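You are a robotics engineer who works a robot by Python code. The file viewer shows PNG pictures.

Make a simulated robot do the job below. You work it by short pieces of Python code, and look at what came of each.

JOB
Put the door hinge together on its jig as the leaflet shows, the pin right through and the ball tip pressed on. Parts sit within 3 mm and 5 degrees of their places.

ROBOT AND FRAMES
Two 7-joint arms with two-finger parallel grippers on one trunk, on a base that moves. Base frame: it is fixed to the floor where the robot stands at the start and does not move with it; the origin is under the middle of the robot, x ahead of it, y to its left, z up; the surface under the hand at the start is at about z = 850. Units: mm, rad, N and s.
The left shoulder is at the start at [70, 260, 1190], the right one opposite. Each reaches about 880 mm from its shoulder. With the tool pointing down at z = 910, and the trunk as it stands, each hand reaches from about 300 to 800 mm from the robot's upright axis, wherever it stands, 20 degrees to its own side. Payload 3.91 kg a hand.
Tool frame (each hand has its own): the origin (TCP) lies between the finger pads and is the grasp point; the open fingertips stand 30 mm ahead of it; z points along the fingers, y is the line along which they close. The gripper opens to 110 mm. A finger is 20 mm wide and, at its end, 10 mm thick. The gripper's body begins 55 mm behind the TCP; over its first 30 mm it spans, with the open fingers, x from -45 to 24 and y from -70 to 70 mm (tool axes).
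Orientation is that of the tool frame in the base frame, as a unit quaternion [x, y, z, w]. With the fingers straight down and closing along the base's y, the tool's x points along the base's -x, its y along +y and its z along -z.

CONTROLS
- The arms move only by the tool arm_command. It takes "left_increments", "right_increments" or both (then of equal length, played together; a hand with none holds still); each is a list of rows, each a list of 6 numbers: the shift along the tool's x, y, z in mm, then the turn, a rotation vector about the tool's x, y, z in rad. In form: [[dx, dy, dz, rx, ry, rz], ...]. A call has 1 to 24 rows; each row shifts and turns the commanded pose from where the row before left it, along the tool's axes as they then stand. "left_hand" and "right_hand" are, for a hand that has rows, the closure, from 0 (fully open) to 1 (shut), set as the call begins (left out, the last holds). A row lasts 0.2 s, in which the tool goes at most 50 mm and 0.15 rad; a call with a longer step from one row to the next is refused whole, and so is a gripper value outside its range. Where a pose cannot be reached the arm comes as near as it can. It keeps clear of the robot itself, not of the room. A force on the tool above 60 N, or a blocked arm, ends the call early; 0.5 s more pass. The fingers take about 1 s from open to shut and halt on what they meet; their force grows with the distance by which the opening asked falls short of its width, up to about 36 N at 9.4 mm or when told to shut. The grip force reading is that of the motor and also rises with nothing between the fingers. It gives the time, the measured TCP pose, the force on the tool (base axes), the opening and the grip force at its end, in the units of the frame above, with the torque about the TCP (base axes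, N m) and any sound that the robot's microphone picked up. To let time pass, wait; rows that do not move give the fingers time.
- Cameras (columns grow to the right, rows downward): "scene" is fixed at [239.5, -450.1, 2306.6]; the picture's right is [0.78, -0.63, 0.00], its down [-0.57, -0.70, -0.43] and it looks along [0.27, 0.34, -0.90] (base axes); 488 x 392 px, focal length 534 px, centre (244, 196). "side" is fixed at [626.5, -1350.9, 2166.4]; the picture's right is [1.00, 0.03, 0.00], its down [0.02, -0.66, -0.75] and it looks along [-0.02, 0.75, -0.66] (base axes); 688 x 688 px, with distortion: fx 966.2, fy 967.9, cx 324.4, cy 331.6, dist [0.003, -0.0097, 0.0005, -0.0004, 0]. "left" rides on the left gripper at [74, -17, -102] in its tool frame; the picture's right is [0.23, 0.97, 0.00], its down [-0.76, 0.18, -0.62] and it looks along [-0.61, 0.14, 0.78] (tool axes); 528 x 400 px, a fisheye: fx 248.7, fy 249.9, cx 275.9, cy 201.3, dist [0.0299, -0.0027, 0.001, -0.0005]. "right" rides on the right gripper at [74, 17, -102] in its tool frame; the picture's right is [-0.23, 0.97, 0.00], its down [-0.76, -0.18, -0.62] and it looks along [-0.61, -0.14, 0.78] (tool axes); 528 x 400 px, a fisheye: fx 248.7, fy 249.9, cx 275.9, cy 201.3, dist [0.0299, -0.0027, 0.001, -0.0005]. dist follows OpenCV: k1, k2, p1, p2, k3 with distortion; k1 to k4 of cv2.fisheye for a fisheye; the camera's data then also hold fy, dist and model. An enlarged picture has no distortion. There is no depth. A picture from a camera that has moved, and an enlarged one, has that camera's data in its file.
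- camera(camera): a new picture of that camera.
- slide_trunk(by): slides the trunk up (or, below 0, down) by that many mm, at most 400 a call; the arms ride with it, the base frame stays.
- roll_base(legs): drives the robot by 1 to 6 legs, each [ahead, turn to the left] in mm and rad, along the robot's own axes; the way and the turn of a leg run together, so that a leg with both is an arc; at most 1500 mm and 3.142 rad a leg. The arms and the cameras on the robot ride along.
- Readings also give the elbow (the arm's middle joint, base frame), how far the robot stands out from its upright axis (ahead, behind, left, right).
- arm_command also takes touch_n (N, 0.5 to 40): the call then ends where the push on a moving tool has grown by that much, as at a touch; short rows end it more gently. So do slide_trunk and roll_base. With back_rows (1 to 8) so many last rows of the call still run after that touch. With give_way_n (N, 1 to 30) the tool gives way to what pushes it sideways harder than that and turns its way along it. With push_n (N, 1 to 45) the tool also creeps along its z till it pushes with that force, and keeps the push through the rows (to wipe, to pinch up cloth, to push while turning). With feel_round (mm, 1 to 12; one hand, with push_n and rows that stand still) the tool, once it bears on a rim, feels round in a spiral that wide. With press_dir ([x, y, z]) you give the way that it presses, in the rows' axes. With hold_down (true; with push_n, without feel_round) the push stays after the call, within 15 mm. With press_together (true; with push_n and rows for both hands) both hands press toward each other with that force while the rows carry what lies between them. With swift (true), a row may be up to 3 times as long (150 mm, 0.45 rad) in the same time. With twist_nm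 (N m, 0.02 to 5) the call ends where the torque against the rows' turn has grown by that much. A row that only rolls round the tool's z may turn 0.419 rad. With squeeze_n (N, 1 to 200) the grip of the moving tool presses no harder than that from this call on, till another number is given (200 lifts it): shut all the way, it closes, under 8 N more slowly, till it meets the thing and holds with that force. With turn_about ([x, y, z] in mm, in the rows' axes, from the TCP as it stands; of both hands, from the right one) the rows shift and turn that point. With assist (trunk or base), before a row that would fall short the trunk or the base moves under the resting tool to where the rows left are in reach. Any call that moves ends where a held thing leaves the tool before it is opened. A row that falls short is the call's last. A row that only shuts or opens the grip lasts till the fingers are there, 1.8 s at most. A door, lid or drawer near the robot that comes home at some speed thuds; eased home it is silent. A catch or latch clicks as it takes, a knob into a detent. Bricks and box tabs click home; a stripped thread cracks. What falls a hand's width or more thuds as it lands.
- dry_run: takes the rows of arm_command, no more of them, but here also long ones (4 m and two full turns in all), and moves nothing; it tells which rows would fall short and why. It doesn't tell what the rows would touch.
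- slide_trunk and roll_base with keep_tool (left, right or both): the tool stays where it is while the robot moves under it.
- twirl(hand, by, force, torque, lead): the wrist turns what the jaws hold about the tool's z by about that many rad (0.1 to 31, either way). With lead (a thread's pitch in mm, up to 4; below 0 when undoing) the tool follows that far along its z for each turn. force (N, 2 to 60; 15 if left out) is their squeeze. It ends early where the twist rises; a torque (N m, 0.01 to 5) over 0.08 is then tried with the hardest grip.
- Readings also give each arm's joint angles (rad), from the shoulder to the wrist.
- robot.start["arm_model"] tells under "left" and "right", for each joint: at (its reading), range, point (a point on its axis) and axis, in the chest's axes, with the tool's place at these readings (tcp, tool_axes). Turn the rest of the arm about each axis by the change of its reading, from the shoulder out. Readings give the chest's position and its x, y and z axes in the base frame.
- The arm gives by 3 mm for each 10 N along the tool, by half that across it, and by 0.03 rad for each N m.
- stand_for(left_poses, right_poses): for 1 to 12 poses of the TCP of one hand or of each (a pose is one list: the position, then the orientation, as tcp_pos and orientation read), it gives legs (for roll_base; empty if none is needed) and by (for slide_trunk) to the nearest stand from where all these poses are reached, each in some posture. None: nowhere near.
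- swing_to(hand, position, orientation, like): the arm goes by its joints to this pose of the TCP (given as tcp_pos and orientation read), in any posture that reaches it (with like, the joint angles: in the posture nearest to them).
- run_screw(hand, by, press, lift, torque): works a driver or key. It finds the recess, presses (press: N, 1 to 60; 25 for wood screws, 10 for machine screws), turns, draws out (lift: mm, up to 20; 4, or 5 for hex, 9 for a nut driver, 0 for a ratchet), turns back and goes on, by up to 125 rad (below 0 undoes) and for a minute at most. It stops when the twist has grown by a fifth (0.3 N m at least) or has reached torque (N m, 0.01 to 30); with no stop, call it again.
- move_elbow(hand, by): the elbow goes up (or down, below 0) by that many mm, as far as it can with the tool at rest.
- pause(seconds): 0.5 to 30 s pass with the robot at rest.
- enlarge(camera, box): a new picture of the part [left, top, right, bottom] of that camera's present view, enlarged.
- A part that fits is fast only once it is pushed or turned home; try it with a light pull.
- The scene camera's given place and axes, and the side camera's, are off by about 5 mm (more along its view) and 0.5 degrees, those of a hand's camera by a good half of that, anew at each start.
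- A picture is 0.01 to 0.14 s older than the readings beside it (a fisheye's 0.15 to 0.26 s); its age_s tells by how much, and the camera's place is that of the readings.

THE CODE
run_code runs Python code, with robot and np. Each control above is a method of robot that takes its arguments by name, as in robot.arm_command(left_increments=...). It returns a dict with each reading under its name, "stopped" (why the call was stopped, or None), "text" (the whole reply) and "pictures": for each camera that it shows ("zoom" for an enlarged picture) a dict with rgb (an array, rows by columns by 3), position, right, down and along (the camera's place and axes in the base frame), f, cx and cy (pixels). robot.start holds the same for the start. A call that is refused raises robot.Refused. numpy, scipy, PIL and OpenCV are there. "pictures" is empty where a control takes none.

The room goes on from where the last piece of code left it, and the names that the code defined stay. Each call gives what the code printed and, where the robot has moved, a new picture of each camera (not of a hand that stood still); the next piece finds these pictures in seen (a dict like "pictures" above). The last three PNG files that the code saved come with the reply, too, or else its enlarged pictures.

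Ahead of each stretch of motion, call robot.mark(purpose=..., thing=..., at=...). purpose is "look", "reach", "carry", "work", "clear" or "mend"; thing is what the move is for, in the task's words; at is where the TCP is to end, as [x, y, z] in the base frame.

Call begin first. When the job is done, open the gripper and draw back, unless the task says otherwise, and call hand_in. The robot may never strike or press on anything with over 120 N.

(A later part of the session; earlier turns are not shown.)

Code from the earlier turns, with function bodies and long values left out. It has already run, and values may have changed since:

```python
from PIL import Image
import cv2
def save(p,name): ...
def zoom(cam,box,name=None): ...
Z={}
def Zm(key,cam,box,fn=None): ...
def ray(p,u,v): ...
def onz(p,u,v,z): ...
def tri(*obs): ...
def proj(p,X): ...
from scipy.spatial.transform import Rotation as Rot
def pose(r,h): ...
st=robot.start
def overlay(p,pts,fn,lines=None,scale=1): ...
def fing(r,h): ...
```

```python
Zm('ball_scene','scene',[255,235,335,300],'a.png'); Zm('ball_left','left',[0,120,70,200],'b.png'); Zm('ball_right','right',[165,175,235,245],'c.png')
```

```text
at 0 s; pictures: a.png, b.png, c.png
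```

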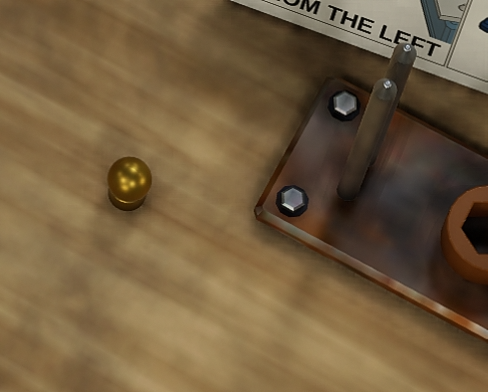

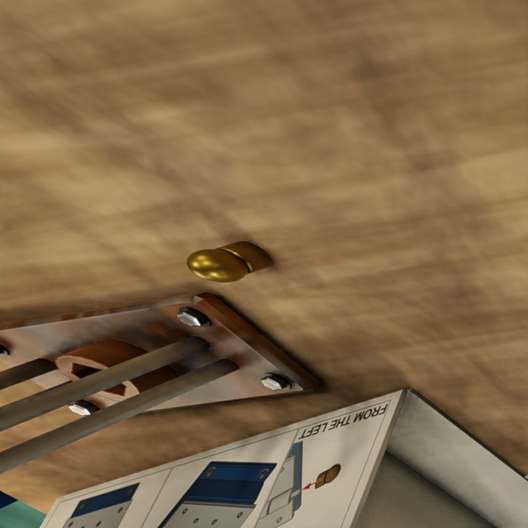

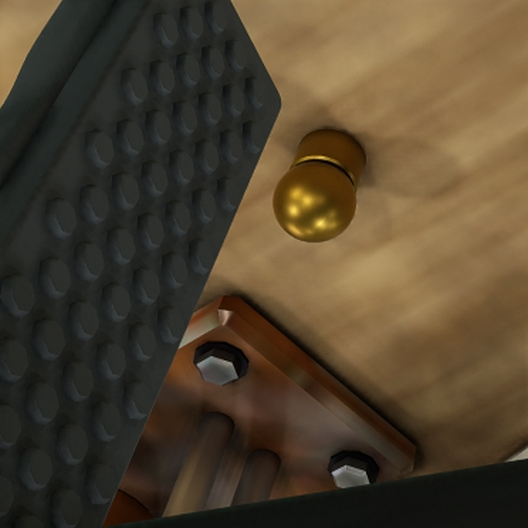

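```python
from scipy.optimize import least_squares
CAM={}  # picture key -> (camera, view id)
for k in ['jig_side','A_side','B_side','P_side','ball_side']: CAM[k]=('side',None)
for k in ['jig_scene','A_scene','B_scene','P_scene','ball_scene','fS']: CAM[k]=('scene',None)
for k in ['jig_left','A_left','B_left','fL1','fL2','ball_left']: CAM[k]=('left','L0')
for k in ['R_right','fR1','fR2','RB','RJ','ball_right']: CAM[k]=('right','R0')
VIEW={'L0':pose(st,'left')+(109.9,),'R0':pose(st,'right')+(110.1,)}
OBS=[]
def add(k,d,s=1.0):
    for n,(u,v) in d.items(): OBS.append((k,n,u,v,s))
add('jig_side',dict(pNL=(136,121),pNR=(224,308),pFR=(504,247),bNL=(66,223),bNR=(147,405),bFR=(585,308)))
add('jig_scene',dict(pNL=(109,190),pNR=(275,282),pFL=(213,57.5),bNL=(96,260),bNR=(254,347)))
add('jig_left',dict(pNL=(380,193.5),pNR=(130.5,238.5),pFL=(422,432),pFR=(218,461),bNL=(370,111),bNR=(138,156),bFL=(430,465),bFR=(258,489)))
add('RJ',dict(pNL=(410,166),pNR=(172,330),pFL=(363,366),pFR=(179,466),bNL=(341,135),bNR=(136,290)),1.5)
add('RB',dict(pFR=(184,133),B1=(253.5,258),B2=(185,306),B3=(123,335),B4=(61.5,347),A4=(398,249),A3=(485,193.5),BNL=(289,226),BFL=(285,303),AFR=(360,280)))
add('fR2',dict(B4=(487,287)))
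add('A_side',dict(A1=(320,165),A2=(318,259),A3=(370,344.5),A4=(480,420),AFL=(343,119),AFR=(554,452),B1=(409,640.5),BNL=(335,607),BFL=(583,555)))
add('A_scene',dict(A1=(138,110),A2=(191,171),A3=(264.5,208),A4=(357.5,222),AFL=(121,73),AFR=(410,220)))
add('A_left',dict(A1=(404,310),A2=(301,290),A3=(197.5,302.5),A4=(100,344.5),AFL=(452,330),AFR=(57,374)))
add('B_side',dict(B1=(163.5,199.5),B2=(278,281),B3=(337,377.5),B4=(338,490),BNL=(89,167),BFL=(338,113),BFR=(576,490),BNR=(316,549)))
add('B_scene',dict(B1=(110,183),B2=(205,197),B3=(282,237),B4=(341.5,302.5),BNL=(58,186),BFL=(139,78),BFR=(443,232),BNR=(364,344)))
add('B_left',dict(B1=(393,200),B2=(293.5,247),B3=(186,260.5),B4=(65,240),BNL=(439,164),BFL=(474,312),BFR=(72,356)))
add('ball_side',dict(ball=(241.5,226),g1=(444,391),gt1=(556,53),gt2=(628,34)))
add('ball_scene',dict(ball=(129.5,178.5),g1=(293,199),g2=(344,103),gt1=(387.5,84),gt2=(407,47)))
add('ball_left',dict(ball=(218,265),g1=(190,317),g2=(273,382)),2)
add('ball_right',dict(ball=(314.5,201),g1=(217,370),g2=(350,476)))
# finger pad corners: name F<sx><sy>
add('fL1',{'F+-':(428,145),'F--':(428,254)},3); add('fL2',{'F++':(123,105),'F-+':(69,204)},3)
add('fR1',{'F+-':(332,147),'F--':(391,261)},3); add('fR2',{'F++':(134,169),'F-+':(133,293)},3)
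def corr(p,c):
    Rc=np.array([p['right'],p['down'],p['along']],float).T
    U,_,Vt=np.linalg.svd(Rc); Rc=U@Vt
    q=dict(p); q['position']=np.array(p['position'])+Rc@c[:3]
    R2=Rc@Rot.from_rotvec(c[3:6]).as_matrix()
    q['right'],q['down'],q['along']=R2.T
    return q
cams=['scene','side','left','right']
SIG={'scene':[5,5,8,.009,.009,.009],'side':[5,5,8,.009,.009,.009],'left':[3,3,4,.005,.005,.005],'right':[3,3,4,.005,.005,.005]}
CC={c:np.zeros(6) for c in cams}; VC={}; PT={}; FP=np.array([10.,30.,0.])
EXTRA=[]   # functions of points -> residuals
def BA(verbose=True):
    global FP
    names=sorted({o[1] for o in OBS if o[1][0]!='F' or o[1][1] not in '+-'})
    views=sorted({CAM[o[0]][1] for o in OBS if CAM[o[0]][1]})
    for n in names:
        if n not in PT:
            ob=[(Z[k],u,v) for k,m,u,v,s in OBS if m==n]
            PT[n]=tri(*ob)[0] if len(ob)>1 else onz(*ob[0],870)
    x0=np.concatenate([CC[c] for c in cams]+[VC.get(v,np.zeros(6)) for v in views]+[FP]+[PT[n] for n in names])
    def unpack(x):
        cc={c:x[6*i:6*i+6] for i,c in enumerate(cams)}; o=24
        vc={v:x[o+6*i:o+6*i+6] for i,v in enumerate(views)}; o+=6*len(views)
        fp=x[o:o+3]; o+=3
        return cc,vc,fp,{n:x[o+3*i:o+3*i+3] for i,n in enumerate(names)}
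    keys=sorted({o[0] for o in OBS})
    def res(x):
        cc,vc,fp,pt=unpack(x); r=[]
        pc={k:corr(Z[k],cc[CAM[k][0]]) for k in keys}
        pv={k:(corr(pc[k],vc[CAM[k][1]]) if CAM[k][1] else pc[k]) for k in keys}
        for k,n,u,v,s in OBS:
            if n in pt: r+=list((proj(pv[k],pt[n])-(u,v))/s)
            else:
                t,R,op=VIEW[CAM[k][1]]; sx=1 if n[1]=='+' else -1; sy=1 if n[2]=='+' else -1
                r+=list((proj(pc[k],t+R@np.array([sx*fp[0],sy*(op/2+fp[2]),fp[1]]))-(u,v))/s)
        for c in cams: r+=list(cc[c]/SIG[c])
        for v in views: r+=list(vc[v]/[.3,.3,.3,.001,.001,.001])
        r+=list((fp-[10,30,0])/[1,.7,.7])
        for f in EXTRA: r+=list(f(pt))
        return np.array(r)
    s=least_squares(res,x0,x_scale='jac',loss='soft_l1',f_scale=2.5)
    cc,vc,fp,pt=unpack(s.x); CC.update(cc); VC.update(vc); PT.update(pt); FP=fp
    cov=np.linalg.pinv(s.jac.T@s.jac); sd=unpack(np.sqrt(np.diag(cov)))
    if verbose:
        print('cost',s.cost,'n',len(s.fun),'FP',fp)
        for c in cams: print(c,cc[c][:3],np.degrees(cc[c][3:]),'sd',sd[0][c][:3],np.degrees(sd[0][c][3:]))
        for v in views: print(v,vc[v][:3],vc[v][3:]*1000)
        for i,o in enumerate(OBS):
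            e=s.fun[2*i:2*i+2]
            if np.hypot(*e)>2.2: print('  big',o,e)
    return sd[3]
def CP(k): 
    p=corr(Z[k],CC[CAM[k][0]])
    return corr(p,VC[CAM[k][1]]) if CAM[k][1] in VC else p
def level(names,s=0.15):
    return lambda pt:[(pt[n][2]-np.mean([pt[m][2] for m in names]))/s for n in names]
EXTRA+= [level(['pNL','pNR','pFL','pFR']),level(['bNL','bNR','bFL','bFR']),level(['A1','A2','A3','A4','AFL','AFR','B1','B2','B3','B4','BNL','BNR','BFL','BFR'],0.3)]
sd=BA()
for n in sorted(PT): print(n,PT[n],sd[n])
```

```text
cost 23.872610744856328 n 267 FP [ 9.48 29.74  0.69]
scene [-3.02  2.92 10.14] [ 0.25  0.48 -0.06] sd [3.48 2.93 3.03] [0.11 0.13 0.11]
side [-0.6   1.67 -3.59] [-0.11 -0.21  0.41] sd [3.03 2.5  4.35] [0.06 0.09 0.12]
left [-2.95 -3.48  3.82] [ 0.12 -0.1  -0.13] sd [0.37 0.67 1.71] [0.16 0.1  0.1 ]
right [-0.68  2.91  2.82] [-0.19 -0.13 -0.1 ] sd [0.38 0.65 1.67] [0.15 0.11 0.09]
L0 [ 0.03 -0.02 -0.02] [0.07 0.02 0.2 ]
R0 [-0.    0.05  0.02] [-0.21 -0.04 -0.25]
  big ('fL1', 'F--', 428, 254, 3) [0.02 2.51]
A1 [553.86 589.42 865.17] [1.4  0.98 2.03]
A2 [554.48 549.05 865.1 ] [1.37 0.89 2.03]
A3 [568.17 513.53 865.08] [1.37 0.81 2.03]
A4 [594.89 483.21 865.05] [1.39 0.77 2.02]
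AFL [558.74 610.6  864.85] [1.43 1.03 2.04]
AFR [612.5  470.53 865.09] [1.41 0.76 2.02]
B1 [580.24 395.96 865.02] [1.31 0.61 2.01]
B2 [606.89 365.52 865.02] [1.34 0.6  2.01]
B3 [620.63 330.04 865.11] [1.35 0.58 2.01]
B4 [621.29 289.63 865.1 ] [1.33 0.54 2.  ]
BFL [619.77 430.4  864.93] [1.39 0.69 2.02]
BFR [673.72 290.81 864.9 ] [1.43 0.63 2.01]
BNL [562.87 408.49 864.95] [1.29 0.62 2.01]
BNR [616.69 268.53 865.11] [1.32 0.63 2.02]
bFL [470.62 415.75 860.4 ] [1.32 0.81 1.99]
bFR [509.7  313.22 860.39] [1.21 0.67 1.98]
bNL [321.74 358.77 860.39] [1.04 0.66 1.98]
bNR [361.56 255.92 860.41] [1.03 0.59 1.98]
ball [ 621.35 -136.48  869.29] [1.39 1.01 1.99]
g1 [ 674.91 -190.54  865.61] [1.51 1.17 2.01]
g2 [ 725.06 -171.01  865.52] [1.65 1.19 2.13]
gt1 [ 698.36 -202.85 1003.58] [1.5  1.29 1.96]
gt2 [ 716.25 -195.73 1003.43] [1.52 1.29 1.97]
pFL [441.92 407.29 896.44] [1.15 0.66 1.93]
pFR [482.93 300.58 896.41] [1.12 0.53 1.92]
pNL [348.54 371.3  896.46] [1.03 0.62 1.92]
pNR [389.74 264.51 896.43] [1.02 0.54 1.92]
at 0 s; pictures: none, as the robot has not moved
```

```python
def jigframe():
    global JO,JR,JA
    JO=np.mean([PT[n] for n in ['pNL','pNR','pFL','pFR']],0)
    ey=PT['pNL']+PT['pFL']-PT['pNR']-PT['pFR']; ex=PT['pFL']+PT['pFR']-PT['pNL']-PT['pNR']
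    JA=(np.arctan2(-ey[0],ey[1])+np.arctan2(ex[1],ex[0]))/2
    JO=np.array([JO[0],JO[1],0]); JR=Rot.from_euler('z',JA).as_matrix()
jigframe(); print(JO,np.degrees(JA))
J=lambda X:JR.T@(np.array(X)-JO)
W=lambda x,y,z:JO+JR@np.array([x,y,z],float)
for n in sorted(PT): print(n,J(PT[n]))
def T(*ob):
    X,e=tri(*[(CP(k),u,v) for k,u,v in ob]); return J(X),e
print('A k3 end ctr',T(('A_side',345,478),('A_scene',339,302),('RB',378,212)))
print('A k2 end ctr',T(('A_side',258.5,338),('A_scene',218.5,242)))
print('A k1 end ctr',T(('A_side',180,204),('A_scene',101,182)))
print('B k2 end ctr',T(('B_side',571,380),('B_scene',393,176)))
print('B k1 end ctr',T(('B_side',474.5,229),('B_scene',271.5,113)))
print('pin tip',T(('P_side',158,92),('P_scene',57,103)))
print('pin head end',T(('P_side',492,614),('P_scene',440,295)))
print('jig top NR corner',T(('jig_side',189,356),('jig_scene',277,319),('jig_left',103,198)))
print('jig top NL corner',T(('jig_side',87,141),('jig_scene',82,210),('jig_left',400,144)))
print('jig top FR corner',T(('jig_side',560,277),('jig_left',215,485)))
print('peg base',T(('jig_side',225,325),('jig_scene',276.5,288)))
print('flange NR bottom',T(('jig_side',132,461),('jig_scene',267,381)))
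```

```text
[415.78 335.92   0.  ] 21.09126333258459
A1 [220.05 186.83 865.17]
A2 [206.11 148.94 865.1 ]
A3 [206.09 110.88 865.08]
A4 [220.11  72.97 865.05]
AFL [232.23 204.83 864.85]
AFR [231.99  54.8  865.09]
B1 [175.05  -3.16 865.02]
B2 [188.96 -41.15 865.02]
B3 [189.01 -79.2  865.11]
B4 [ 175.08 -117.14  865.1 ]
BFL [224.32  14.75 864.93]
BFR [ 224.42 -134.91  864.9 ]
BNL [163.35  14.78 864.95]
BNR [ 163.2  -135.17  865.11]
bFL [ 79.9   54.75 860.4 ]
bFR [ 79.46 -54.97 860.39]
bNL [-79.52  55.16 860.39]
bNR [-79.37 -55.13 860.41]
ball [  21.8  -514.73  869.29]
g1 [  52.32 -584.44  865.61]
g2 [ 106.13 -584.26  865.52]
gt1 [  69.77 -604.36 1003.58]
gt2 [  89.02 -604.15 1003.43]
pFL [ 50.07  57.19 896.44]
pFR [ 49.93 -57.13 896.41]
pNL [-50.01  57.21 896.46]
pNR [-49.99 -57.26 896.43]
A k3 end ctr (array([180.34,  55.05, 869.72]), [0.44, 0.9, 0.74])
A k2 end ctr (array([179.52, 114.68, 871.07]), [0.26, 0.26])
A k1 end ctr (array([180.18, 175.9 , 870.01]), [0.08, 0.08])
B k2 end ctr (array([ 234.31, -105.38,  871.14]), [0.49, 0.49])
B k1 end ctr (array([234.93, -44.94, 870.51]), [0.2, 0.2])
pin tip (array([ 230.35, -163.49,  872.68]), [0.17, 0.17])
pin head end (array([ 230.63, -345.73,  873.26]), [0.34, 0.34])
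jig top NR corner (array([-65.56, -66.92, 886.76]), [0.32, 0.52, 0.29])
jig top NL corner (array([-65.35,  68.27, 884.7 ]), [1.15, 1.11, 0.42])
jig top FR corner (array([ 65.95, -68.37, 886.96]), [0.65, 0.65])
peg base (array([-50.3 , -57.06, 889.02]), [0.18, 0.18])
flange NR bottom (array([-89.33, -68.72, 848.81]), [0.15, 0.15])
at 0 s; pictures: none, as the robot has not moved
```

```python
Zm('all_side','side',[0,0,688,688]); CAM['all_side']=('side',None)
Zm('all_scene','scene',[0,0,488,392]); CAM['all_scene']=('scene',None)
for nm,(k,u,v) in dict(tblNR=('all_side',357,686),tblNL=('all_side',112,75),e1=('all_side',232,365),e2=('all_scene',200,272),e3=('all_scene',0,158)).items(): print(nm,J(onz(CP(k),u,v,850)))
print('gate leaflet TL',T(('all_side',425,104),('all_scene',153,11)))
print('gate leaflet TR',T(('all_side',513,202),('all_scene',279,56)))
print('gate leaflet BR',T(('all_side',433,319),('all_scene',252,154)))
print('gate leaflet BL',T(('all_side',362,213),('all_scene',141,100)))
print('door leaflet TL',T(('all_side',478,285),('all_scene',316,146)))
print('door leaflet BL',T(('all_side',403,424),('all_scene',292,235)))
print('robot',J([0,0,0]),'L',J(st['left_tcp_pos']),'R',J(st['right_tcp_pos']))
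print('green',J(onz(CP('all_scene'),91,147,856)),'yellow',J(onz(CP('all_side'),328,333,856)),'red',J(onz(CP('all_side'),280,331,856)),'eye',J(onz(CP('all_scene'),281,173,890)),J(onz(CP('all_scene'),280,202,870)))
print('base edge',onz(CP('all_side'),207,560,250),onz(CP('all_side'),207,560,150))
zoom('side',[0,300,390,688],'a.png'); zoom('side',[60,30,360,330],'b.png'); zoom('right',[60,0,460,160],'c.png')
```

```text
tblNR [-137.01 -984.85  850.  ]
tblNL [-130.25 1089.16  850.  ]
e1 [-127.65 -259.79  850.  ]
e2 [ -97.68 -337.31  850.  ]
e3 [-93.77 395.5  850.  ]
gate leaflet TL (array([ 453.3 ,  146.48, 1114.76]), [1.41, 1.41])
gate leaflet TR (array([ 477.79, -256.17, 1107.35]), [13.26, 13.26])
gate leaflet BR (array([ 302.31, -279.15,  862.45]), [1.43, 1.43])
gate leaflet BL (array([301.86, 135.87, 861.49]), [0.83, 0.83])
door leaflet TL (array([ 281.24, -476.98, 1104.72]), [0.09, 0.09])
door leaflet BL (array([ 138.21, -508.24,  831.37]), [0.17, 0.17])
robot [-508.81 -163.79    0.  ] L [  35.11   82.36 1127.2 ] R [ -71.01 -294.49 1106.  ]
green [ 77.2  171.87 856.  ] yellow [  82.76 -240.14  856.  ] red [  -8.4  -200.47  856.  ] eye [ 275.57 -393.91  890.  ] [ 198.3  -433.24  870.  ]
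base edge [292.11   8.44 250.  ] [274.69  79.53 150.  ]
at 0 s; pictures: a.png, b.png, c.png
```

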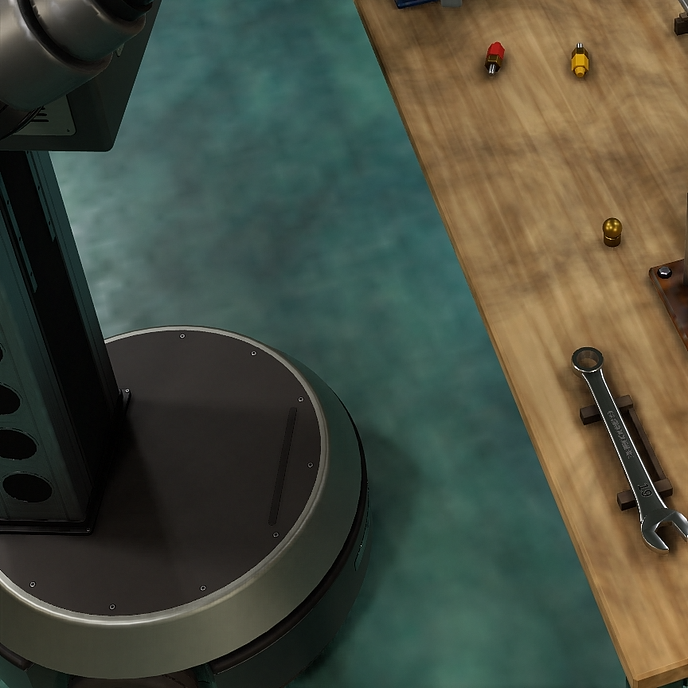

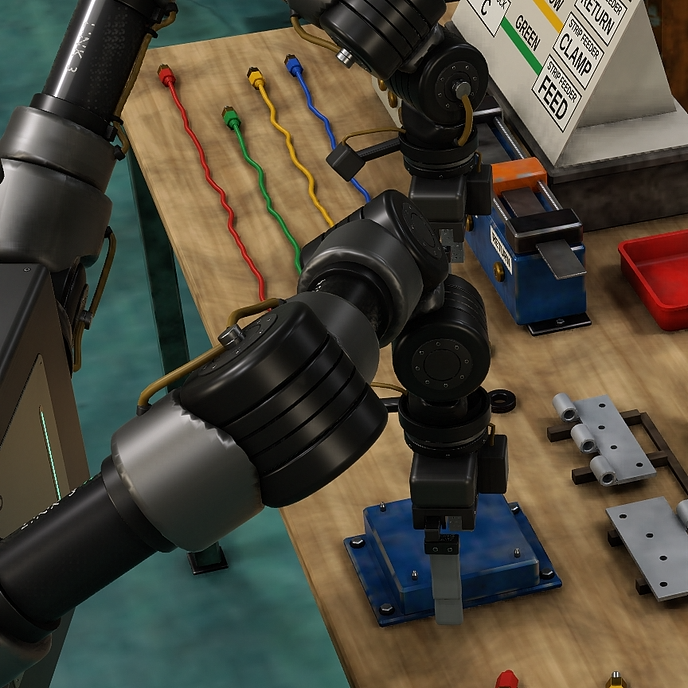

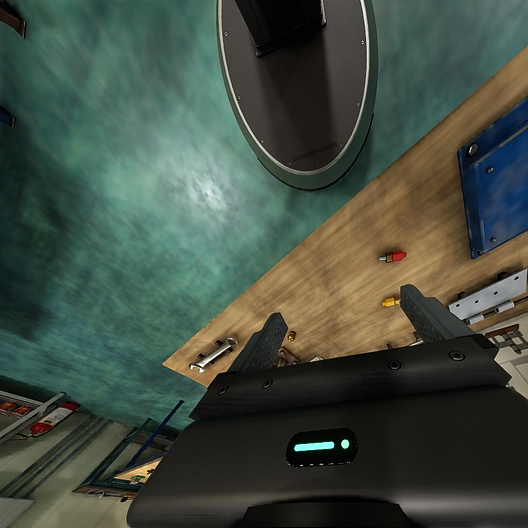

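```python
AM=st['arm_model']
def fk(h,q):
    m=AM[h]; R=np.eye(3); t=np.zeros(3); pts=[]
    for i in range(7):
        a=np.array(m['axis'][i]); a=a/np.linalg.norm(a); p=np.array(m['point'][i])
        pts.append(R@p+t)
        Ri=Rot.from_rotvec(a*(q[i]-m['at'][i])).as_matrix()
        t=t+R@(p-Ri@p); R=R@Ri
    return R@np.array(m['tcp'])+t, R@np.array(m['tool_axes']).T, np.array(pts)
def ik(h,p,R,q0,base,zc=1190,wn=1.0):
    Rb=Rot.from_euler('z',base[2]).as_matrix(); pc=Rb.T@(p-np.array([base[0],base[1],zc])); Rc=Rb.T@R
    rg=np.array(AM[h]['range']); q0=np.clip(q0,rg[:,0]+1e-3,rg[:,1]-1e-3)
    def f(q):
        t,Rq,_=fk(h,q)
        return np.r_[t-pc,300*Rot.from_matrix(Rc.T@Rq).as_rotvec(),wn*(q-q0)]
    s=least_squares(f,q0,bounds=(rg[:,0],rg[:,1]))
    return s.x,np.linalg.norm(s.fun[:6]),np.min(np.minimum(s.x-rg[:,0],rg[:,1]-s.x)),Rb@fk(h,s.x)[2][3]+[base[0],base[1],zc]
def RJ(x,z):
    x=np.array(x,float);z=np.array(z,float);z/=np.linalg.norm(z);x-=z*(x@z);x/=np.linalg.norm(x)
    return JR@np.array([x,np.cross(z,x),z]).T
from scipy.spatial.transform import Slerp
def follow(h,q,p0,R0,seq,base,n=6):
    for nm,p,R in seq:
        sl=Slerp([0,1],Rot.from_matrix([R0,R])); worst=0;mm=9
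        for s in np.linspace(0,1,n+1)[1:]:
            q,e,m,el=ik(h,p0+(p-p0)*s,sl(s).as_matrix(),q,base); worst=max(worst,e);mm=min(mm,m)
        print(f'  {nm:8s} err {worst:5.1f} marg {mm:.2f} q',q,'elbow',J(el).round()); p0,R0=p,R
    return q
def start_at(h,base):
    q=np.array(st[h+'_joint angles']); t,R,_=fk(h,q); Rb=Rot.from_euler('z',base[2]).as_matrix()
    return q,Rb@t+[base[0],base[1],1190],Rb@R
a=np.radians(30)
def Rball(az):  # tool leans toward azimuth az (jig frame), camera below
    d=np.array([np.cos(az),np.sin(az),0]); return RJ(-d*np.cos(a)+np.array([0,0,-np.sin(a)]),d*np.sin(a)+np.array([0,0,-np.cos(a)]))
Rpress=RJ([0,-np.sin(a),np.cos(a)],[0,-np.cos(a),-np.sin(a)])
base=(120*np.cos(.18),120*np.sin(.18),JA)
print(J([base[0],base[1],0]))
for sx in (1,-1):
    print('left, camera side',sx); Rl=RJ([0,sx,0],[0,0,-1])
    follow('left',*start_at('left',base),[('A',W(201,130,891),Rl),('Ajig',W(31,0,918),Rl),('B',W(204,-35,891),Rl),('Bjig',W(-21,25,918),Rl)],base)
    print('right',sx)
    follow('right',*start_at('right',base),[('pin',W(230,-336,895),Rl),('pre',W(10,-255,920),Rl),('in',W(10,-86,920),Rl)],base)
```

```text
[-390.93 -186.23    0.  ]
left, camera side 1
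  A        err  39.5 marg 0.00 q [-1.15  2.57  0.68  1.65 -0.82  0.28  1.04] elbow [ -12.  263. 1302.]
  Ajig     err  43.2 marg 0.00 q [-1.15  2.57  0.97  2.26 -0.99  0.04  1.6 ] elbow [ -11.  258. 1309.]
  B        err 125.5 marg 0.00 q [-1.15  2.57  0.88  1.87 -0.82  0.16  1.27] elbow [ -11.  260. 1307.]
  Bjig     err 102.6 marg 0.00 q [-1.15  2.57  0.96  2.42 -1.02 -0.04  1.72] elbow [ -11.  259. 1309.]
right 1
  pin      err   0.0 marg 0.15 q [ 1.68  0.18 -1.97  1.17 -1.26  0.25 -2.14] elbow [  55. -487. 1221.]
  pre      err   0.0 marg 0.12 q [ 1.71  0.17 -1.77  2.1  -1.35  0.03 -1.22] elbow [  54. -480. 1238.]
  in       err   0.0 marg 0.12 q [ 1.71 -0.27 -1.76  1.6  -1.34  0.13 -1.26] elbow [  32. -316. 1236.]
left, camera side -1
  A        err 226.8 marg 0.00 q [-1.15  2.57  0.8   0.98 -1.47  0.8   3.  ] elbow [ -11.  261. 1304.]
  Ajig     err 320.0 marg 0.00 q [-1.15  2.57  0.79  1.21 -1.47  0.96  3.  ] elbow [ -11.  261. 1304.]
  B        err 326.5 marg 0.00 q [-1.15  2.57  0.98  1.11 -1.47  0.78  3.  ] elbow [ -11.  258. 1309.]
  Bjig     err 324.7 marg 0.00 q [-1.15  2.57  0.7   1.24 -1.47  1.01  3.  ] elbow [ -12.  263. 1302.]
right -1
  pin      err 303.8 marg 0.00 q [ 1.82 -0.34 -2.57  2.51 -1.47 -0.94 -3.  ] elbow [  26. -306. 1253.]
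  pre      err 280.0 marg 0.00 q [ 1.77 -0.4  -2.1   2.51 -1.47 -0.49 -3.  ] elbow [  13. -274. 1243.]
  in       err 216.1 marg 0.00 q [ 1.85 -0.4  -1.79  2.51 -1.47 -0.38 -3.  ] elbow [   4. -271. 1276.]
at 0 s; pictures: none, as the robot has not moved
```

```python
def ik_best(h,p,R,base,zc=1190,n=14,seed=0):
    rg=np.array(AM[h]['range']); mid=rg.mean(1); hw=(rg[:,1]-rg[:,0])/2; rs=np.random.RandomState(seed); out=[]
    Rb=Rot.from_euler('z',base[2]).as_matrix(); pc=Rb.T@(p-np.array([base[0],base[1],zc])); Rc=Rb.T@R
    def f(q):
        t,Rq,_=fk(h,q)
        return np.r_[t-pc,300*Rot.from_matrix(Rc.T@Rq).as_rotvec(),3*((q-mid)/hw)**3]
    for i in range(n):
        s=least_squares(f,mid+hw*rs.uniform(-.8,.8,7),bounds=(rg[:,0],rg[:,1]),max_nfev=60)
        if np.linalg.norm(s.fun[:6])<1 and not any(np.abs(s.x-o).max()<.15 for o in out): out.append(s.x)
    return out
import time; t0=time.time()
for sx in (1,-1):
    Rl=RJ([0,sx,0],[0,0,-1])
    for nm,p in [('A',W(201,130,891)),('Bjig',W(-21,25,918))]:
        for q in ik_best('left',p,Rl,base,n=8):
            print(sx,nm,q,(fk('left',q)[2][3]).round())
for q in ik_best('left',W(10,115,908),Rpress,base,n=8): print('press',q,(fk('left',q)[2][3]).round())
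for az in (-150,-90,-60,0):
    for q in ik_best('left',W(22,-515,885),Rball(np.radians(az)),base,n=6): print('ball',az,q,(fk('left',q)[2][3]).round())
print(time.time()-t0)
```

```text
1 A [ 1.77  0.55 -2.13  1.43 -1.15  0.23  0.88] [403. 435.  52.]
1 A [ 1.85 -0.28  2.3   1.47  0.94  0.33  1.95] [431. 178.  83.]
-1 A [ 1.79  0.54 -2.16  1.43 -1.12  0.25 -2.25] [403. 433.  57.]
-1 Bjig [ 1.92  0.49 -2.12  2.41 -1.09 -0.06 -1.33] [400. 416. 104.]
press [ 0.99  1.32 -1.33  1.96 -0.68  0.6  -2.42] [178. 619. -62.]
15.837591648101807
at 0 s; pictures: none, as the robot has not moved
```

```python
base0=(0.3,1.0,0.0)
RL=RJ([0,1,0],[0,0,-1])
qL=np.array(st['left_joint angles'])
def toJ(h,q,base=base0,zc=1190):
    t,R,P=fk(h,q); Rb=Rot.from_euler('z',base[2]).as_matrix(); o=np.array([base[0],base[1],zc])
    return J(Rb@t+o),JR.T@Rb@R,np.array([J(Rb@p+o) for p in P])
for tgt in [W(190,130,1010)]:
  for q0 in ([1.77,.55,-2.13,1.43,-1.15,.23,.88],[1.5,.9,-1.9,1.3,-1.15,.23,.88],[2.2,.5,-2.45,1.3,-.9,.5,.88]):
    q,e,m,el=ik('left',tgt,RL,np.array(q0),base0); print('goal',q,e,m)
    for s in np.linspace(0,1,7):
        t,R,P=toJ('left',qL+(q-qL)*s); print('   ',t.round(),'z',R[:,2],'elbow',P[3].round())
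quat=lambda R:[float(x) for x in Rot.from_matrix(R).as_quat()]
def rows_between(p0,R0,poses):
    rows=[]
    for p,R in poses:
        rows.append([float(x) for x in np.r_[R0.T@(p-p0),Rot.from_matrix(R0.T@R).as_rotvec()]]); p0,R0=p,R
    return rows
r=robot.dry_run(left_increments=rows_between(*pose(st,'left'),[(W(190,130,1010),RL),(W(201,130,891),RL),(W(31,0,950),RL),(W(204,-85,891),RL)]))
print(r['text'])
```

```text
goal [ 2.07  0.88 -2.22  1.3  -1.41  0.36  0.72] 0.002302153975418738 0.06051022359385971
    [  35.   83. 1129.] z [ 0. -0. -1.] elbow [-148.  248. 1447.]
    [  42.  214. 1120.] z [ 0.1  -0.17 -0.98] elbow [-218.  348. 1391.]
    [  34.  268. 1042.] z [ 0.11 -0.36 -0.93] elbow [-238.  402. 1293.]
    [ 47. 236. 953.] z [ 0.02 -0.5  -0.87] elbow [-200.  403. 1203.]
    [ 79. 164. 906.] z [-0.1  -0.5  -0.86] elbow [-126.  361. 1166.]
    [127. 117. 920.] z [-0.14 -0.32 -0.94] elbow [ -56.  295. 1202.]
    [ 190.  130. 1010.] z [ 0.  0. -1.] elbow [ -29.  227. 1297.]
goal [ 2.02  0.9  -2.12  1.28 -1.47  0.32  0.69] 0.004024912572233746 2.220446049250313e-16
    [  35.   83. 1129.] z [ 0. -0. -1.] elbow [-148.  248. 1447.]
    [  44.  214. 1123.] z [ 0.11 -0.16 -0.98] elbow [-217.  347. 1392.]
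    [  38.  272. 1048.] z [ 0.12 -0.34 -0.93] elbow [-238.  401. 1296.]
    [ 50. 246. 960.] z [ 0.04 -0.47 -0.88] elbow [-202.  404. 1207.]
    [ 83. 177. 912.] z [-0.08 -0.48 -0.87] elbow [-130.  363. 1167.]
    [130. 126. 924.] z [-0.13 -0.31 -0.94] elbow [ -58.  298. 1197.]
    [ 190.  130. 1010.] z [ 0. -0. -1.] elbow [ -27.  230. 1287.]
goal [ 2.21  0.8  -2.57  1.38 -1.16  0.51  0.83] 0.001419154991039265 4.440892098500626e-16
    [  35.   83. 1129.] z [ 0. -0. -1.] elbow [-148.  248. 1447.]
    [  35.  212. 1109.] z [ 0.07 -0.22 -0.97] elbow [-220.  353. 1386.]
    [  25.  249. 1018.] z [ 0.06 -0.45 -0.89] elbow [-237.  406. 1280.]
    [ 37. 194. 929.] z [-0.05 -0.59 -0.8 ] elbow [-190.  399. 1190.]
    [ 66. 115. 887.] z [-0.19 -0.57 -0.8 ] elbow [-110.  348. 1165.]
    [116.  83. 905.] z [-0.21 -0.35 -0.91] elbow [ -43.  277. 1220.]
    [ 190.  130. 1010.] z [-0.  0. -1.] elbow [ -35.  212. 1334.]
left hand would fall short: row 4 (row 4: joint 1, 2 at its end (1 is at the shoulder); short by 81.0 mm and 0.0 rad; another posture of the arm reaches the last pose; with assist the robot looks for a place from which the rows are in reach)
at 0 s; pictures: scene, side
```

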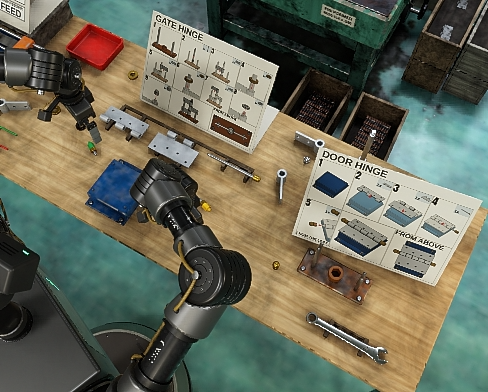

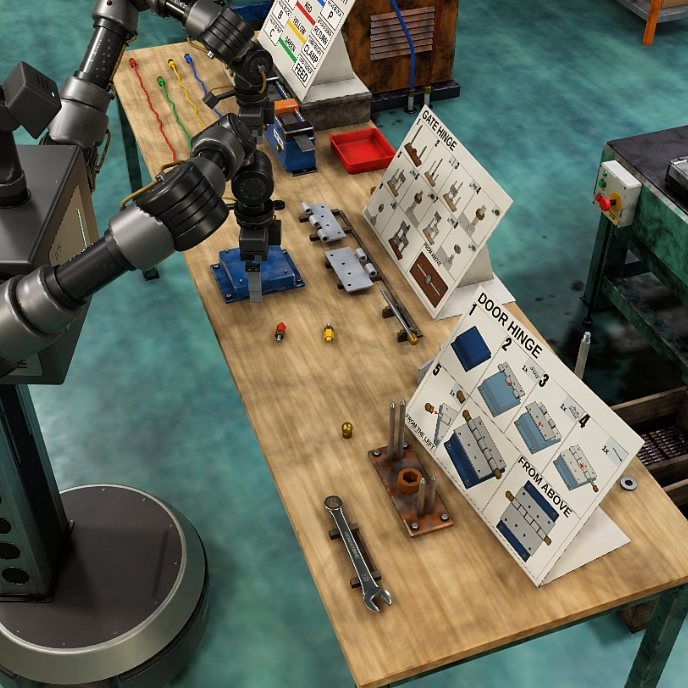

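```python
print('feeder',J(onz(CP('all_side'),295,172,850)),J(onz(CP('all_side'),305,143,940)))
def path_stats(h,qa,qb,base=base0):
    P=np.array([toJ(h,qa+(qb-qa)*s)[0] for s in np.linspace(0,1,13)])
    d=P[-1]-P[0]; d/=np.linalg.norm(d); dev=np.linalg.norm((P-P[0])-np.outer((P-P[0])@d,d),axis=1).max()
    return round(min(P[0,2],P[-1,2])-P[:,2].min()),round(dev)
for tgt in [(195,130,985),(190,130,1040),(150,130,1060)]:
    print(tgt)
    for q0 in ([1.3,.3,-1.5,1.4,-1.4,.23,.88],[1.6,.4,-1.9,1.4,-1.3,.23,.88],[1.8,.5,-2.2,1.4,-1.15,.23,.88],[1.0,1.2,-1.3,1.4,-1.4,.23,.5],[2.4,.2,-2.5,1.4,-.9,.6,1.1]):
        q,e,m,el=ik('left',W(*tgt),RL,np.array(q0),base0); print('  ',q,round(e,1),round(m,2),path_stats('left',qL,q))
```

```text
feeder [214.91 383.88 850.  ] [237.47 364.82 940.  ]
(195, 130, 985)
   [ 1.92  0.91 -2.04  1.25 -1.47  0.26  0.67] 0.0 0.0 (87, 189)
   [ 1.92  0.91 -2.04  1.25 -1.47  0.26  0.67] 0.0 0.0 (87, 189)
   [ 2.04  0.87 -2.28  1.3  -1.32  0.37  0.74] 0.0 0.15 (99, 183)
   [ 1.92  0.91 -2.04  1.25 -1.47  0.26  0.67] 0.0 0.0 (87, 189)
   [ 2.15  0.8  -2.57  1.36 -1.11  0.5   0.84] 0.0 0.0 (114, 176)
(190, 130, 1040)
   [ 2.12  0.86 -2.23  1.27 -1.47  0.39  0.68] 0.0 0.0 (122, 190)
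   [ 2.12  0.86 -2.23  1.27 -1.47  0.39  0.68] 0.0 0.0 (122, 190)
   [ 2.15  0.85 -2.28  1.29 -1.43  0.42  0.7 ] 0.0 0.04 (126, 189)
   [ 2.12  0.86 -2.23  1.27 -1.47  0.39  0.68] 0.0 0.0 (122, 190)
   [ 2.26  0.78 -2.57  1.35 -1.22  0.56  0.8 ] 0.0 0.0 (141, 185)
(150, 130, 1060)
   [ 2.27  0.93 -2.29  1.51 -1.47  0.4   0.82] 0.0 0.0 (116, 174)
   [ 2.27  0.93 -2.29  1.51 -1.47  0.4   0.82] 0.0 0.0 (116, 174)
   [ 2.27  0.93 -2.29  1.51 -1.47  0.4   0.82] 0.0 0.0 (116, 174)
   [ 2.27  0.93 -2.29  1.51 -1.47  0.4   0.82] 0.0 0.0 (116, 174)
   [ 2.39  0.85 -2.57  1.55 -1.26  0.51  0.89] 0.0 0.0 (130, 169)
at 0 s; pictures: none, as the robot has not moved
```

```python
CUR=st
def show(r,hs=('left','right')):
    global CUR
    CUR=r
    print('t',r['t'],'stopped',r['stopped'])
    for h in hs:
        t,R=pose(r,h); print(h,'J',J(t),'x',JR.T@R[:,0],'z',JR.T@R[:,2],'F(J)',JR.T@np.array(r[h+'_ft_force']),'Tq(J)',JR.T@np.array(r[h+'_torque']),'open',r[h+'_opening'],r[h+'_grasp_force'],'q',np.array(r[h+'_joint angles']))
    ex=[l for l in r['text'].split('\n') if not l.startswith(('left_','right_','t:','trunk travel','robot x','stands out','chest'))]
    print(' | '.join(ex), 'chest',r['chest position'])
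pA0=W(198,130,1010)
q,e,m,el=ik('left',pA0,RL,np.array([1.8,.5,-2.2,1.4,-1.15,.23,.88]),base0); print(q)
robot.mark(purpose='reach',thing='three-knuckle hinge leaf',at=[float(x) for x in pA0])
try:
    r=robot.swing_to(hand='left',position=[float(x) for x in pA0],orientation=quat(RL),like=[float(x) for x in q]); show(r)
except robot.Refused as e: print('refused',e)
```

```text
[ 2.08  0.85 -2.29  1.26 -1.36  0.41  0.71]
t 5.4 stopped None
left J [ 197.95  131.35 1009.2 ] x [-0.  1. -0.] z [ 0. -0. -1.] F(J) [-0.54 -0.01 -0.9 ] Tq(J) [ 0.01  0.02 -0.03] open 109.9 0.0 q [ 2.06  0.86 -2.25  1.25 -1.39  0.39  0.69]
right J [ -70.78 -294.16 1105.9 ] x [-0.93  0.36  0.  ] z [ 0.  0. -1.] F(J) [-0.17  0.39  0.4 ] Tq(J) [0.04 0.01 0.01] open 110.1 0.0 q [ 2.16 -0.08 -1.76  1.6  -1.31  0.58 -3.01]
 chest [0.2, 1.0, 1189.3]
at 5 s; pictures: scene, left, side
```

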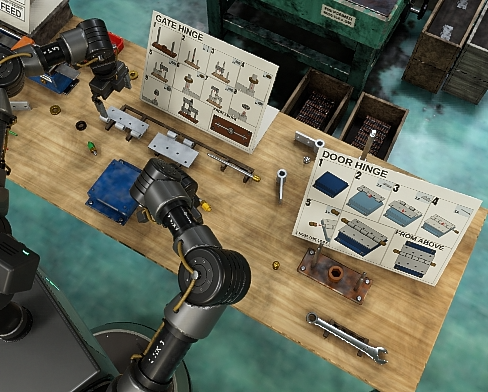

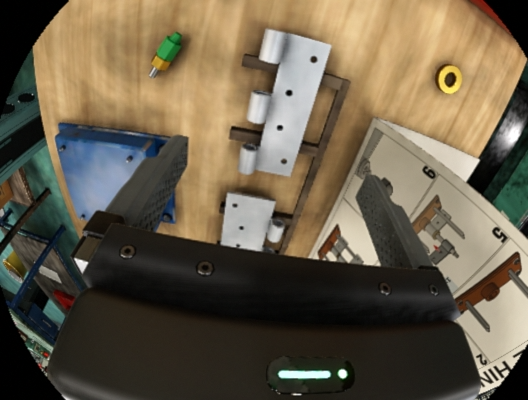

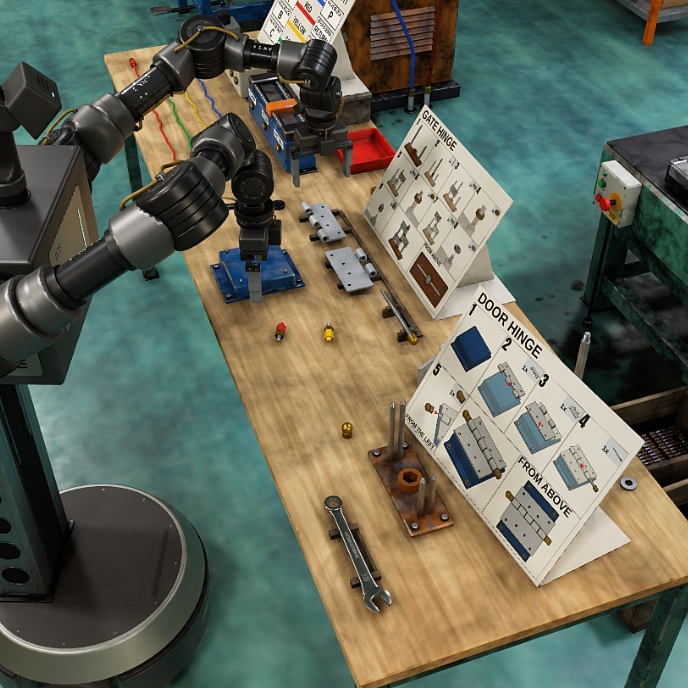

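```python
def look(key,cam,pts,view=None,margin=12,minsz=60):
    base=robot.camera(camera=cam)['pictures'][cam]
    pc=corr(base,CC[cam]); uv=np.array([proj(pc,X) for X in pts])
    lo=uv.min(0)-margin; hi=uv.max(0)+margin; c=(lo+hi)/2; s=max((hi-lo).max(),minsz)/2
    H,Wd=base['rgb'].shape[:2]
    s=min(s,H/2); c=np.clip(c,[s,s],[Wd-s,H-s])
    box=[int(round(v)) for v in (c[0]-s,c[1]-s,c[0]+s,c[1]+s)]
    Zm(key,cam,box); CAM[key]=(cam,view)
    if view: VIEW[view]=pose(CUR,cam)+(CUR[cam+'_opening'],)
    return box
def hole(key,X,rad=3.6):
    p=CP(key); im=p['rgb'].astype(float); u0=proj(p,X)
    ring=lambda r:np.array([proj(p,X+r*np.array([np.cos(t),np.sin(t),0])) for t in np.linspace(0,2*np.pi,48,endpoint=False)])
    from scipy.ndimage import map_coordinates,gaussian_filter
    g=gaussian_filter(im.mean(2),0.7); offs=ring(1.0)-u0
    rr=np.linspace(rad-1.5,rad+1.5,31)
    # coarse search
    best=None; sc=np.linalg.norm(offs,axis=1).mean()
    for du in np.arange(-3*sc,3*sc,max(1,sc/4)):
        for dv in np.arange(-3*sc,3*sc,max(1,sc/4)):
            c=u0+[du,dv]; a=map_coordinates(g,(c+offs*(rad+.7)).T[::-1],order=1,mode='nearest').mean()-map_coordinates(g,(c+offs*(rad-.7)).T[::-1],order=1,mode='nearest').mean()
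            if best is None or a>best[0]: best=(a,c)
    c=best[1]
    for it in range(2):
        E=[]
        for o in offs:
            v=map_coordinates(g,(c+np.outer(rr,o)).T[::-1],order=1,mode='nearest'); d=np.gradient(v); i=np.argmax(d[2:-2])+2
            w=np.clip(d[i-2:i+3],0,None); E.append((rr[i-2:i+3]@w/(w.sum()+1e-9),d[i]))
        E=np.array(E); t=np.linspace(0,2*np.pi,48,endpoint=False); A=np.c_[np.ones(48),np.cos(t),np.sin(t)]
        s=least_squares(lambda x:(A@x-E[:,0]),[rad,0,0],loss='cauchy',f_scale=.1).x
        c=c+offs[0]*s[1]+offs[12]*s[2]
    return c,s[0],c-u0
print(look('A_L1','left',[PT[n] for n in ['A1','A4','AFL','AFR']]+[W(170,205,875),W(170,55,875)],'L1'))
for n in ['A1','A2','A3','A4']: print(n,hole('A_L1',PT[n]))
overlay(CP('A_L1'),[PT[n] for n in ['AFL','AFR']],'a.png')
print(look('B_L1','left',[PT[n] for n in ['B1','B2','BNL','BFL']],'L1'))
for n in ['B1','B2']: print(n,hole('B_L1',PT[n]))
overlay(CP('B_L1'),[PT[n] for n in ['BNL','BFL']],'b.png')
print(look('J_L1','left',[PT[n] for n in ['pNL','pFL','pNR','bFL']],'L1'))
save(Z['J_L1'],'c.png'); print({n:proj(CP('J_L1'),PT[n]) for n in ['pNL','pFL','pNR','bFL']})
```

```text
[199, 15, 373, 189]
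A1 (array([330.03, 188.03]), np.float64(3.4497706395919865), array([-6.89,  0.12]))
A2 (array([263.68, 289.73]), np.float64(3.450252866670791), array([-6.07,  0.32]))
A3 (array([240.4 , 381.15]), np.float64(3.403426208024448), array([-5.25, -0.17]))
A4 (array([249.89, 463.11]), np.float64(3.4342942704190396), array([-4.7 , -0.24]))
[217, 174, 289, 247]
B1 (array([140.07, 226.68]), np.float64(3.6161924184685033), array([-10.38,  -0.49]))
B2 (array([186.96, 386.49]), np.float64(3.638006557800039), array([-8.96, -0.67]))
[49, 120, 177, 248]
{'pNL': array([ 88.34, 159.69]), 'pFL': array([377.06, 215.85]), 'pNR': array([199.64, 377.35]), 'bFL': array([490.63, 195.65])}
at 5 s; pictures: a.png, b.png, c.png
```

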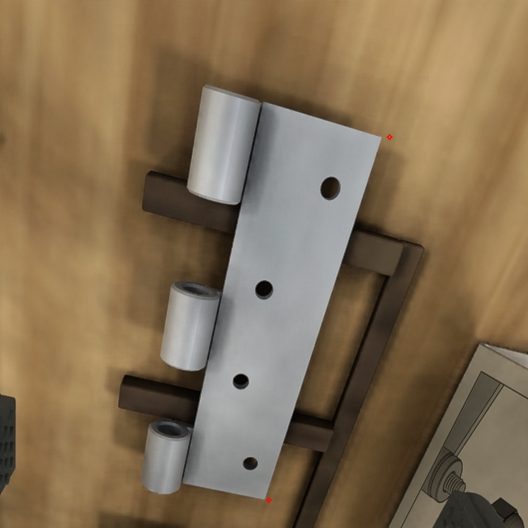

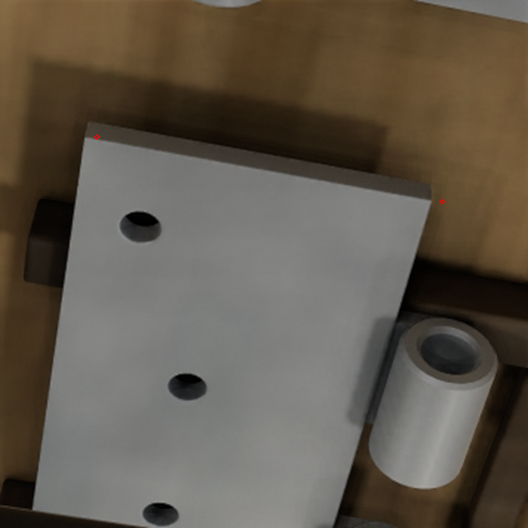

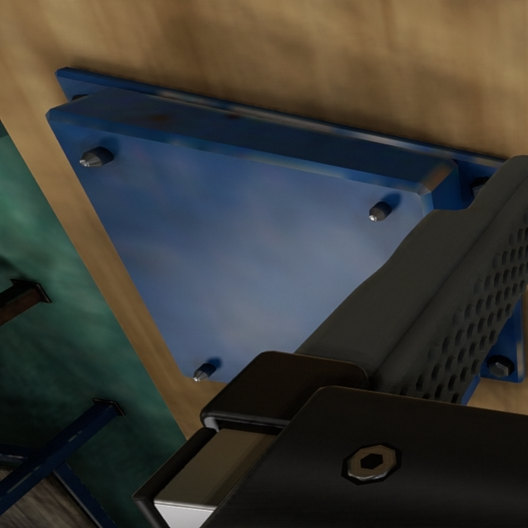

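```python
def setobs(k,n,u,v,s):
    global OBS
    OBS[:]=[o for o in OBS if not(o[0]==k and o[1]==n)]; OBS.append((k,n,float(u),float(v),s))
for k,n,u,v,s in list(OBS):
    if n in ['A1','A2','A3','A4','B1','B2','B3','B4'] and not (k=='B_left' and n=='B4') and k!='RB':
        c,r_,d=hole(k,PT[n]); 
        if np.hypot(*(c-[u,v]))<2.5: setobs(k,n,*c,0.5)
        else: print('skip',k,n,c,u,v)
for n in ['A1','A2','A3','A4']: setobs('A_L1',n,*hole('A_L1',PT[n])[0],0.5)
for n in ['B1','B2']: setobs('B_L1',n,*hole('B_L1',PT[n])[0],0.7)
add('A_L1',dict(AFL=(381,137.5),AFR=(264.5,499.5))); add('B_L1',dict(BNL=(86,137),BFL=(432,201)),1.5)
add('J_L1',dict(pNL=(82,161),pFL=(372,217),pNR=(195.5,379)))
def montage(items,fn,h=16,sc=5,cols=4):
    tiles=[]
    for k,lab,u,v in items:
        im=Z[k]['rgb'].astype(np.uint8); M=np.array([[sc,0,h*sc-u*sc],[0,sc,h*sc-v*sc]],float)
        t=cv2.warpAffine(im,M,(2*h*sc,2*h*sc),flags=cv2.INTER_CUBIC); t=np.clip(255*(t/255.)**.7,0,255).astype(np.uint8)
        c=h*sc
        for a,b in [((c,c-30),(c,c-14)),((c,c+30),(c,c+14)),((c-30,c),(c-14,c)),((c+30,c),(c+14,c))]: cv2.line(t,a,b,(255,0,0),1)
        t[c,c]=(255,0,0)
        cv2.putText(t,k+' '+lab,(2,12),cv2.FONT_HERSHEY_SIMPLEX,.4,(255,255,0),1); t[-1]=0; t[:,-1]=0; tiles.append(t)
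    while len(tiles)%cols: tiles.append(np.zeros_like(tiles[0]))
    Image.fromarray(np.vstack([np.hstack(tiles[i:i+cols]) for i in range(0,len(tiles),cols)])).save(fn)
sd=BA(); jig0=(JO.copy(),JA)
for n in sorted(PT): print(n,J(PT[n]),sd[n])
montage([(k,n,u,v) for k,n,u,v,s in OBS if n[0]=='p'],'a.png',cols=5)
```

```text
cost 29.9617705225359 n 299 FP [ 9.57 29.86  1.2 ]
scene [-3.49 -0.01 10.57] [ 0.13  0.44 -0.11] sd [3.03 2.69 2.7 ] [0.1  0.11 0.09]
side [ 1.34 -0.29 -2.48] [-0.14 -0.3   0.42] sd [2.65 2.01 3.34] [0.06 0.07 0.1 ]
left [-3.06 -3.13  2.46] [ 0.22 -0.05 -0.1 ] sd [0.33 0.59 1.21] [0.12 0.08 0.08]
right [-0.69  3.28  1.61] [-0.1  -0.12 -0.18] sd [0.37 0.59 1.17] [0.13 0.1  0.08]
L0 [ 0.   -0.15 -0.06] [ 0.65  0.03 -0.54]
L1 [ 0.13  0.1  -0.  ] [-0.46  0.23  0.82]
R0 [ 0.01 -0.    0.01] [-0.06  0.02 -0.37]
  big ('fL1', 'F--', 428, 254, 3) [-0.03  2.63]
A1 [218.02 187.08 866.31] [0.55 0.55 1.28]
A2 [204.11 149.17 866.29] [0.53 0.5  1.26]
A3 [204.18 111.28 866.22] [0.51 0.47 1.25]
A4 [218.19  73.36 866.22] [0.5  0.46 1.25]
AFL [230.09 204.89 866.05] [0.58 0.62 1.29]
AFR [230.15  55.26 866.17] [0.53 0.51 1.27]
B1 [173.36  -2.57 866.08] [0.48 0.4  1.23]
B2 [187.38 -40.47 866.07] [0.49 0.41 1.25]
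B3 [187.38 -78.54 866.19] [0.5  0.41 1.24]
B4 [ 173.45 -116.5   866.17] [0.51 0.42 1.24]
BFL [222.59  15.25 866.01] [0.5  0.46 1.26]
BFR [ 222.81 -134.21  865.94] [0.56 0.51 1.27]
BNL [161.68  15.26 866.06] [0.49 0.42 1.24]
BNR [ 161.65 -134.58  866.24] [0.55 0.55 1.27]
bFL [ 78.29  55.17 861.72] [0.81 0.7  1.21]
bFR [ 77.91 -54.52 861.7 ] [0.59 0.6  1.2 ]
bNL [-81.    55.44 861.72] [0.61 0.55 1.2 ]
bNR [-80.75 -54.78 861.74] [0.61 0.53 1.2 ]
ball [  20.91 -513.79  870.44] [0.87 0.77 1.2 ]
g1 [  51.48 -583.39  866.7 ] [0.96 0.87 1.23]
g2 [ 105.25 -583.18  866.45] [1.05 0.9  1.39]
gt1 [  69.18 -603.19 1004.47] [0.95 1.01 1.41]
gt2 [  88.42 -602.96 1004.3 ] [0.95 1.01 1.42]
pFL [ 48.48  57.43 897.82] [0.56 0.48 1.17]
pFR [ 48.47 -56.74 897.77] [0.54 0.46 1.17]
pNL [-51.54  57.47 897.85] [0.59 0.5  1.16]
pNR [-51.34 -56.94 897.81] [0.57 0.48 1.17]
at 5 s; pictures: a.png
```

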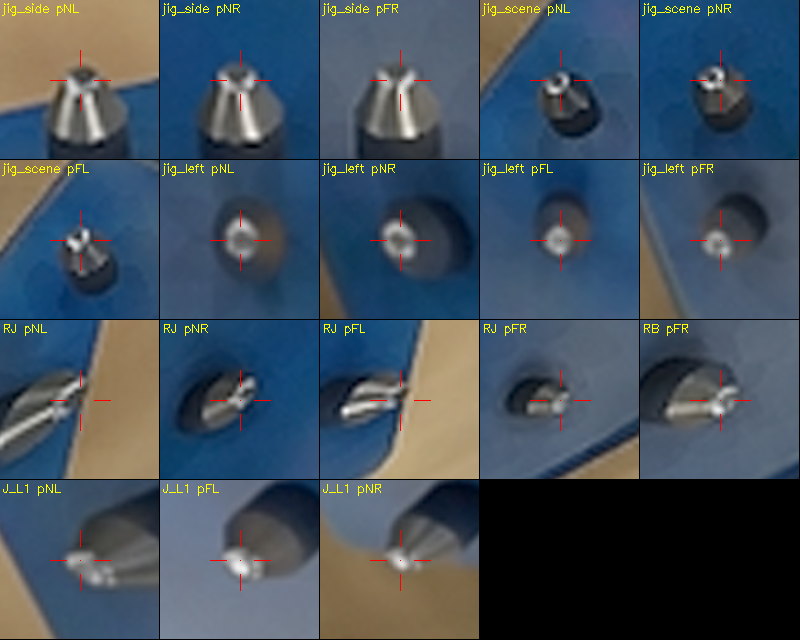

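```python
jigframe(); print(JO,np.degrees(JA)); RL=RJ([0,1,0],[0,0,-1])
# leaf frame: origin on hinge axis line at mid length, z=0 at plate top; x far, y left
def leaf_model(kind,t=5.0,Rk=9.5,hk=4.5,rb=5.5):
    s=1 if kind=='A' else -1; w=52 if kind=='A' else 72
    L=[]
    for z in (0,-t): L.append([np.array(v,float) for v in [(s*11,-75,z),(s*w,-75,z),(s*w,75,z),(s*11,75,z),(s*11,-75,z)]])
    for yc in ([-60.2,0,60.2] if kind=='A' else [-30.1,30.1]):
        for e in(-14.8,14.8):
            for r_ in (Rk,rb): L.append([np.array([r_*np.cos(a),yc+e,hk+r_*np.sin(a)]) for a in np.linspace(0,2*np.pi,33)])
    return L
LH={'A':{'1':(40,57,0),'2':(26,19,0),'3':(26,-19,0),'4':(40,-57,0),'FL':(52,75,0),'FR':(52,-75,0)},
    'B':{'1':(-60,57,0),'2':(-46,19,0),'3':(-46,-19,0),'4':(-60,-57,0),'NL':(-72,75,0),'NR':(-72,-75,0),'FL':(-11,75,0),'FR':(-11,-75,0)}}
def rigid(P,Q):
    P=np.array(P,float);Q=np.array(Q,float);R=Rot.align_vectors(Q-Q.mean(0),P-P.mean(0))[0].as_matrix(); t=Q.mean(0)-R@P.mean(0)
    return t,R,np.abs(Q-P@R.T-t).max()
LP={}
for kind in 'AB':
    t,R,e=rigid(list(LH[kind].values()),[PT[kind+n] for n in LH[kind]]); LP[kind]=(t,R); print(kind,J(t),np.degrees(Rot.from_matrix(JR.T@R).as_rotvec()),e)
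def draw(key,items,fn,scale=2,pts=[]):
    overlay(CP(key),pts,fn,[[t+R@v for v in l] for (t,R),L in items for l in L],scale)
draw('B_L1',[(LP['B'],leaf_model('B'))],'a.png')
draw('A_side',[(LP['A'],leaf_model('A'))],'b.png',scale=1.5)
draw('A_L1',[(LP['A'],leaf_model('A'))],'c.png')
```

```text
[414.29 335.67   0.  ] 21.136398378513494
A [179.71 129.7  866.42] [-0.01  0.31 -0.01] 0.2680156740406119
B [234.97 -59.99 865.96] [-0.03  0.17  0.01] 0.354149969189109
at 5 s; pictures: a.png, b.png, c.png
```

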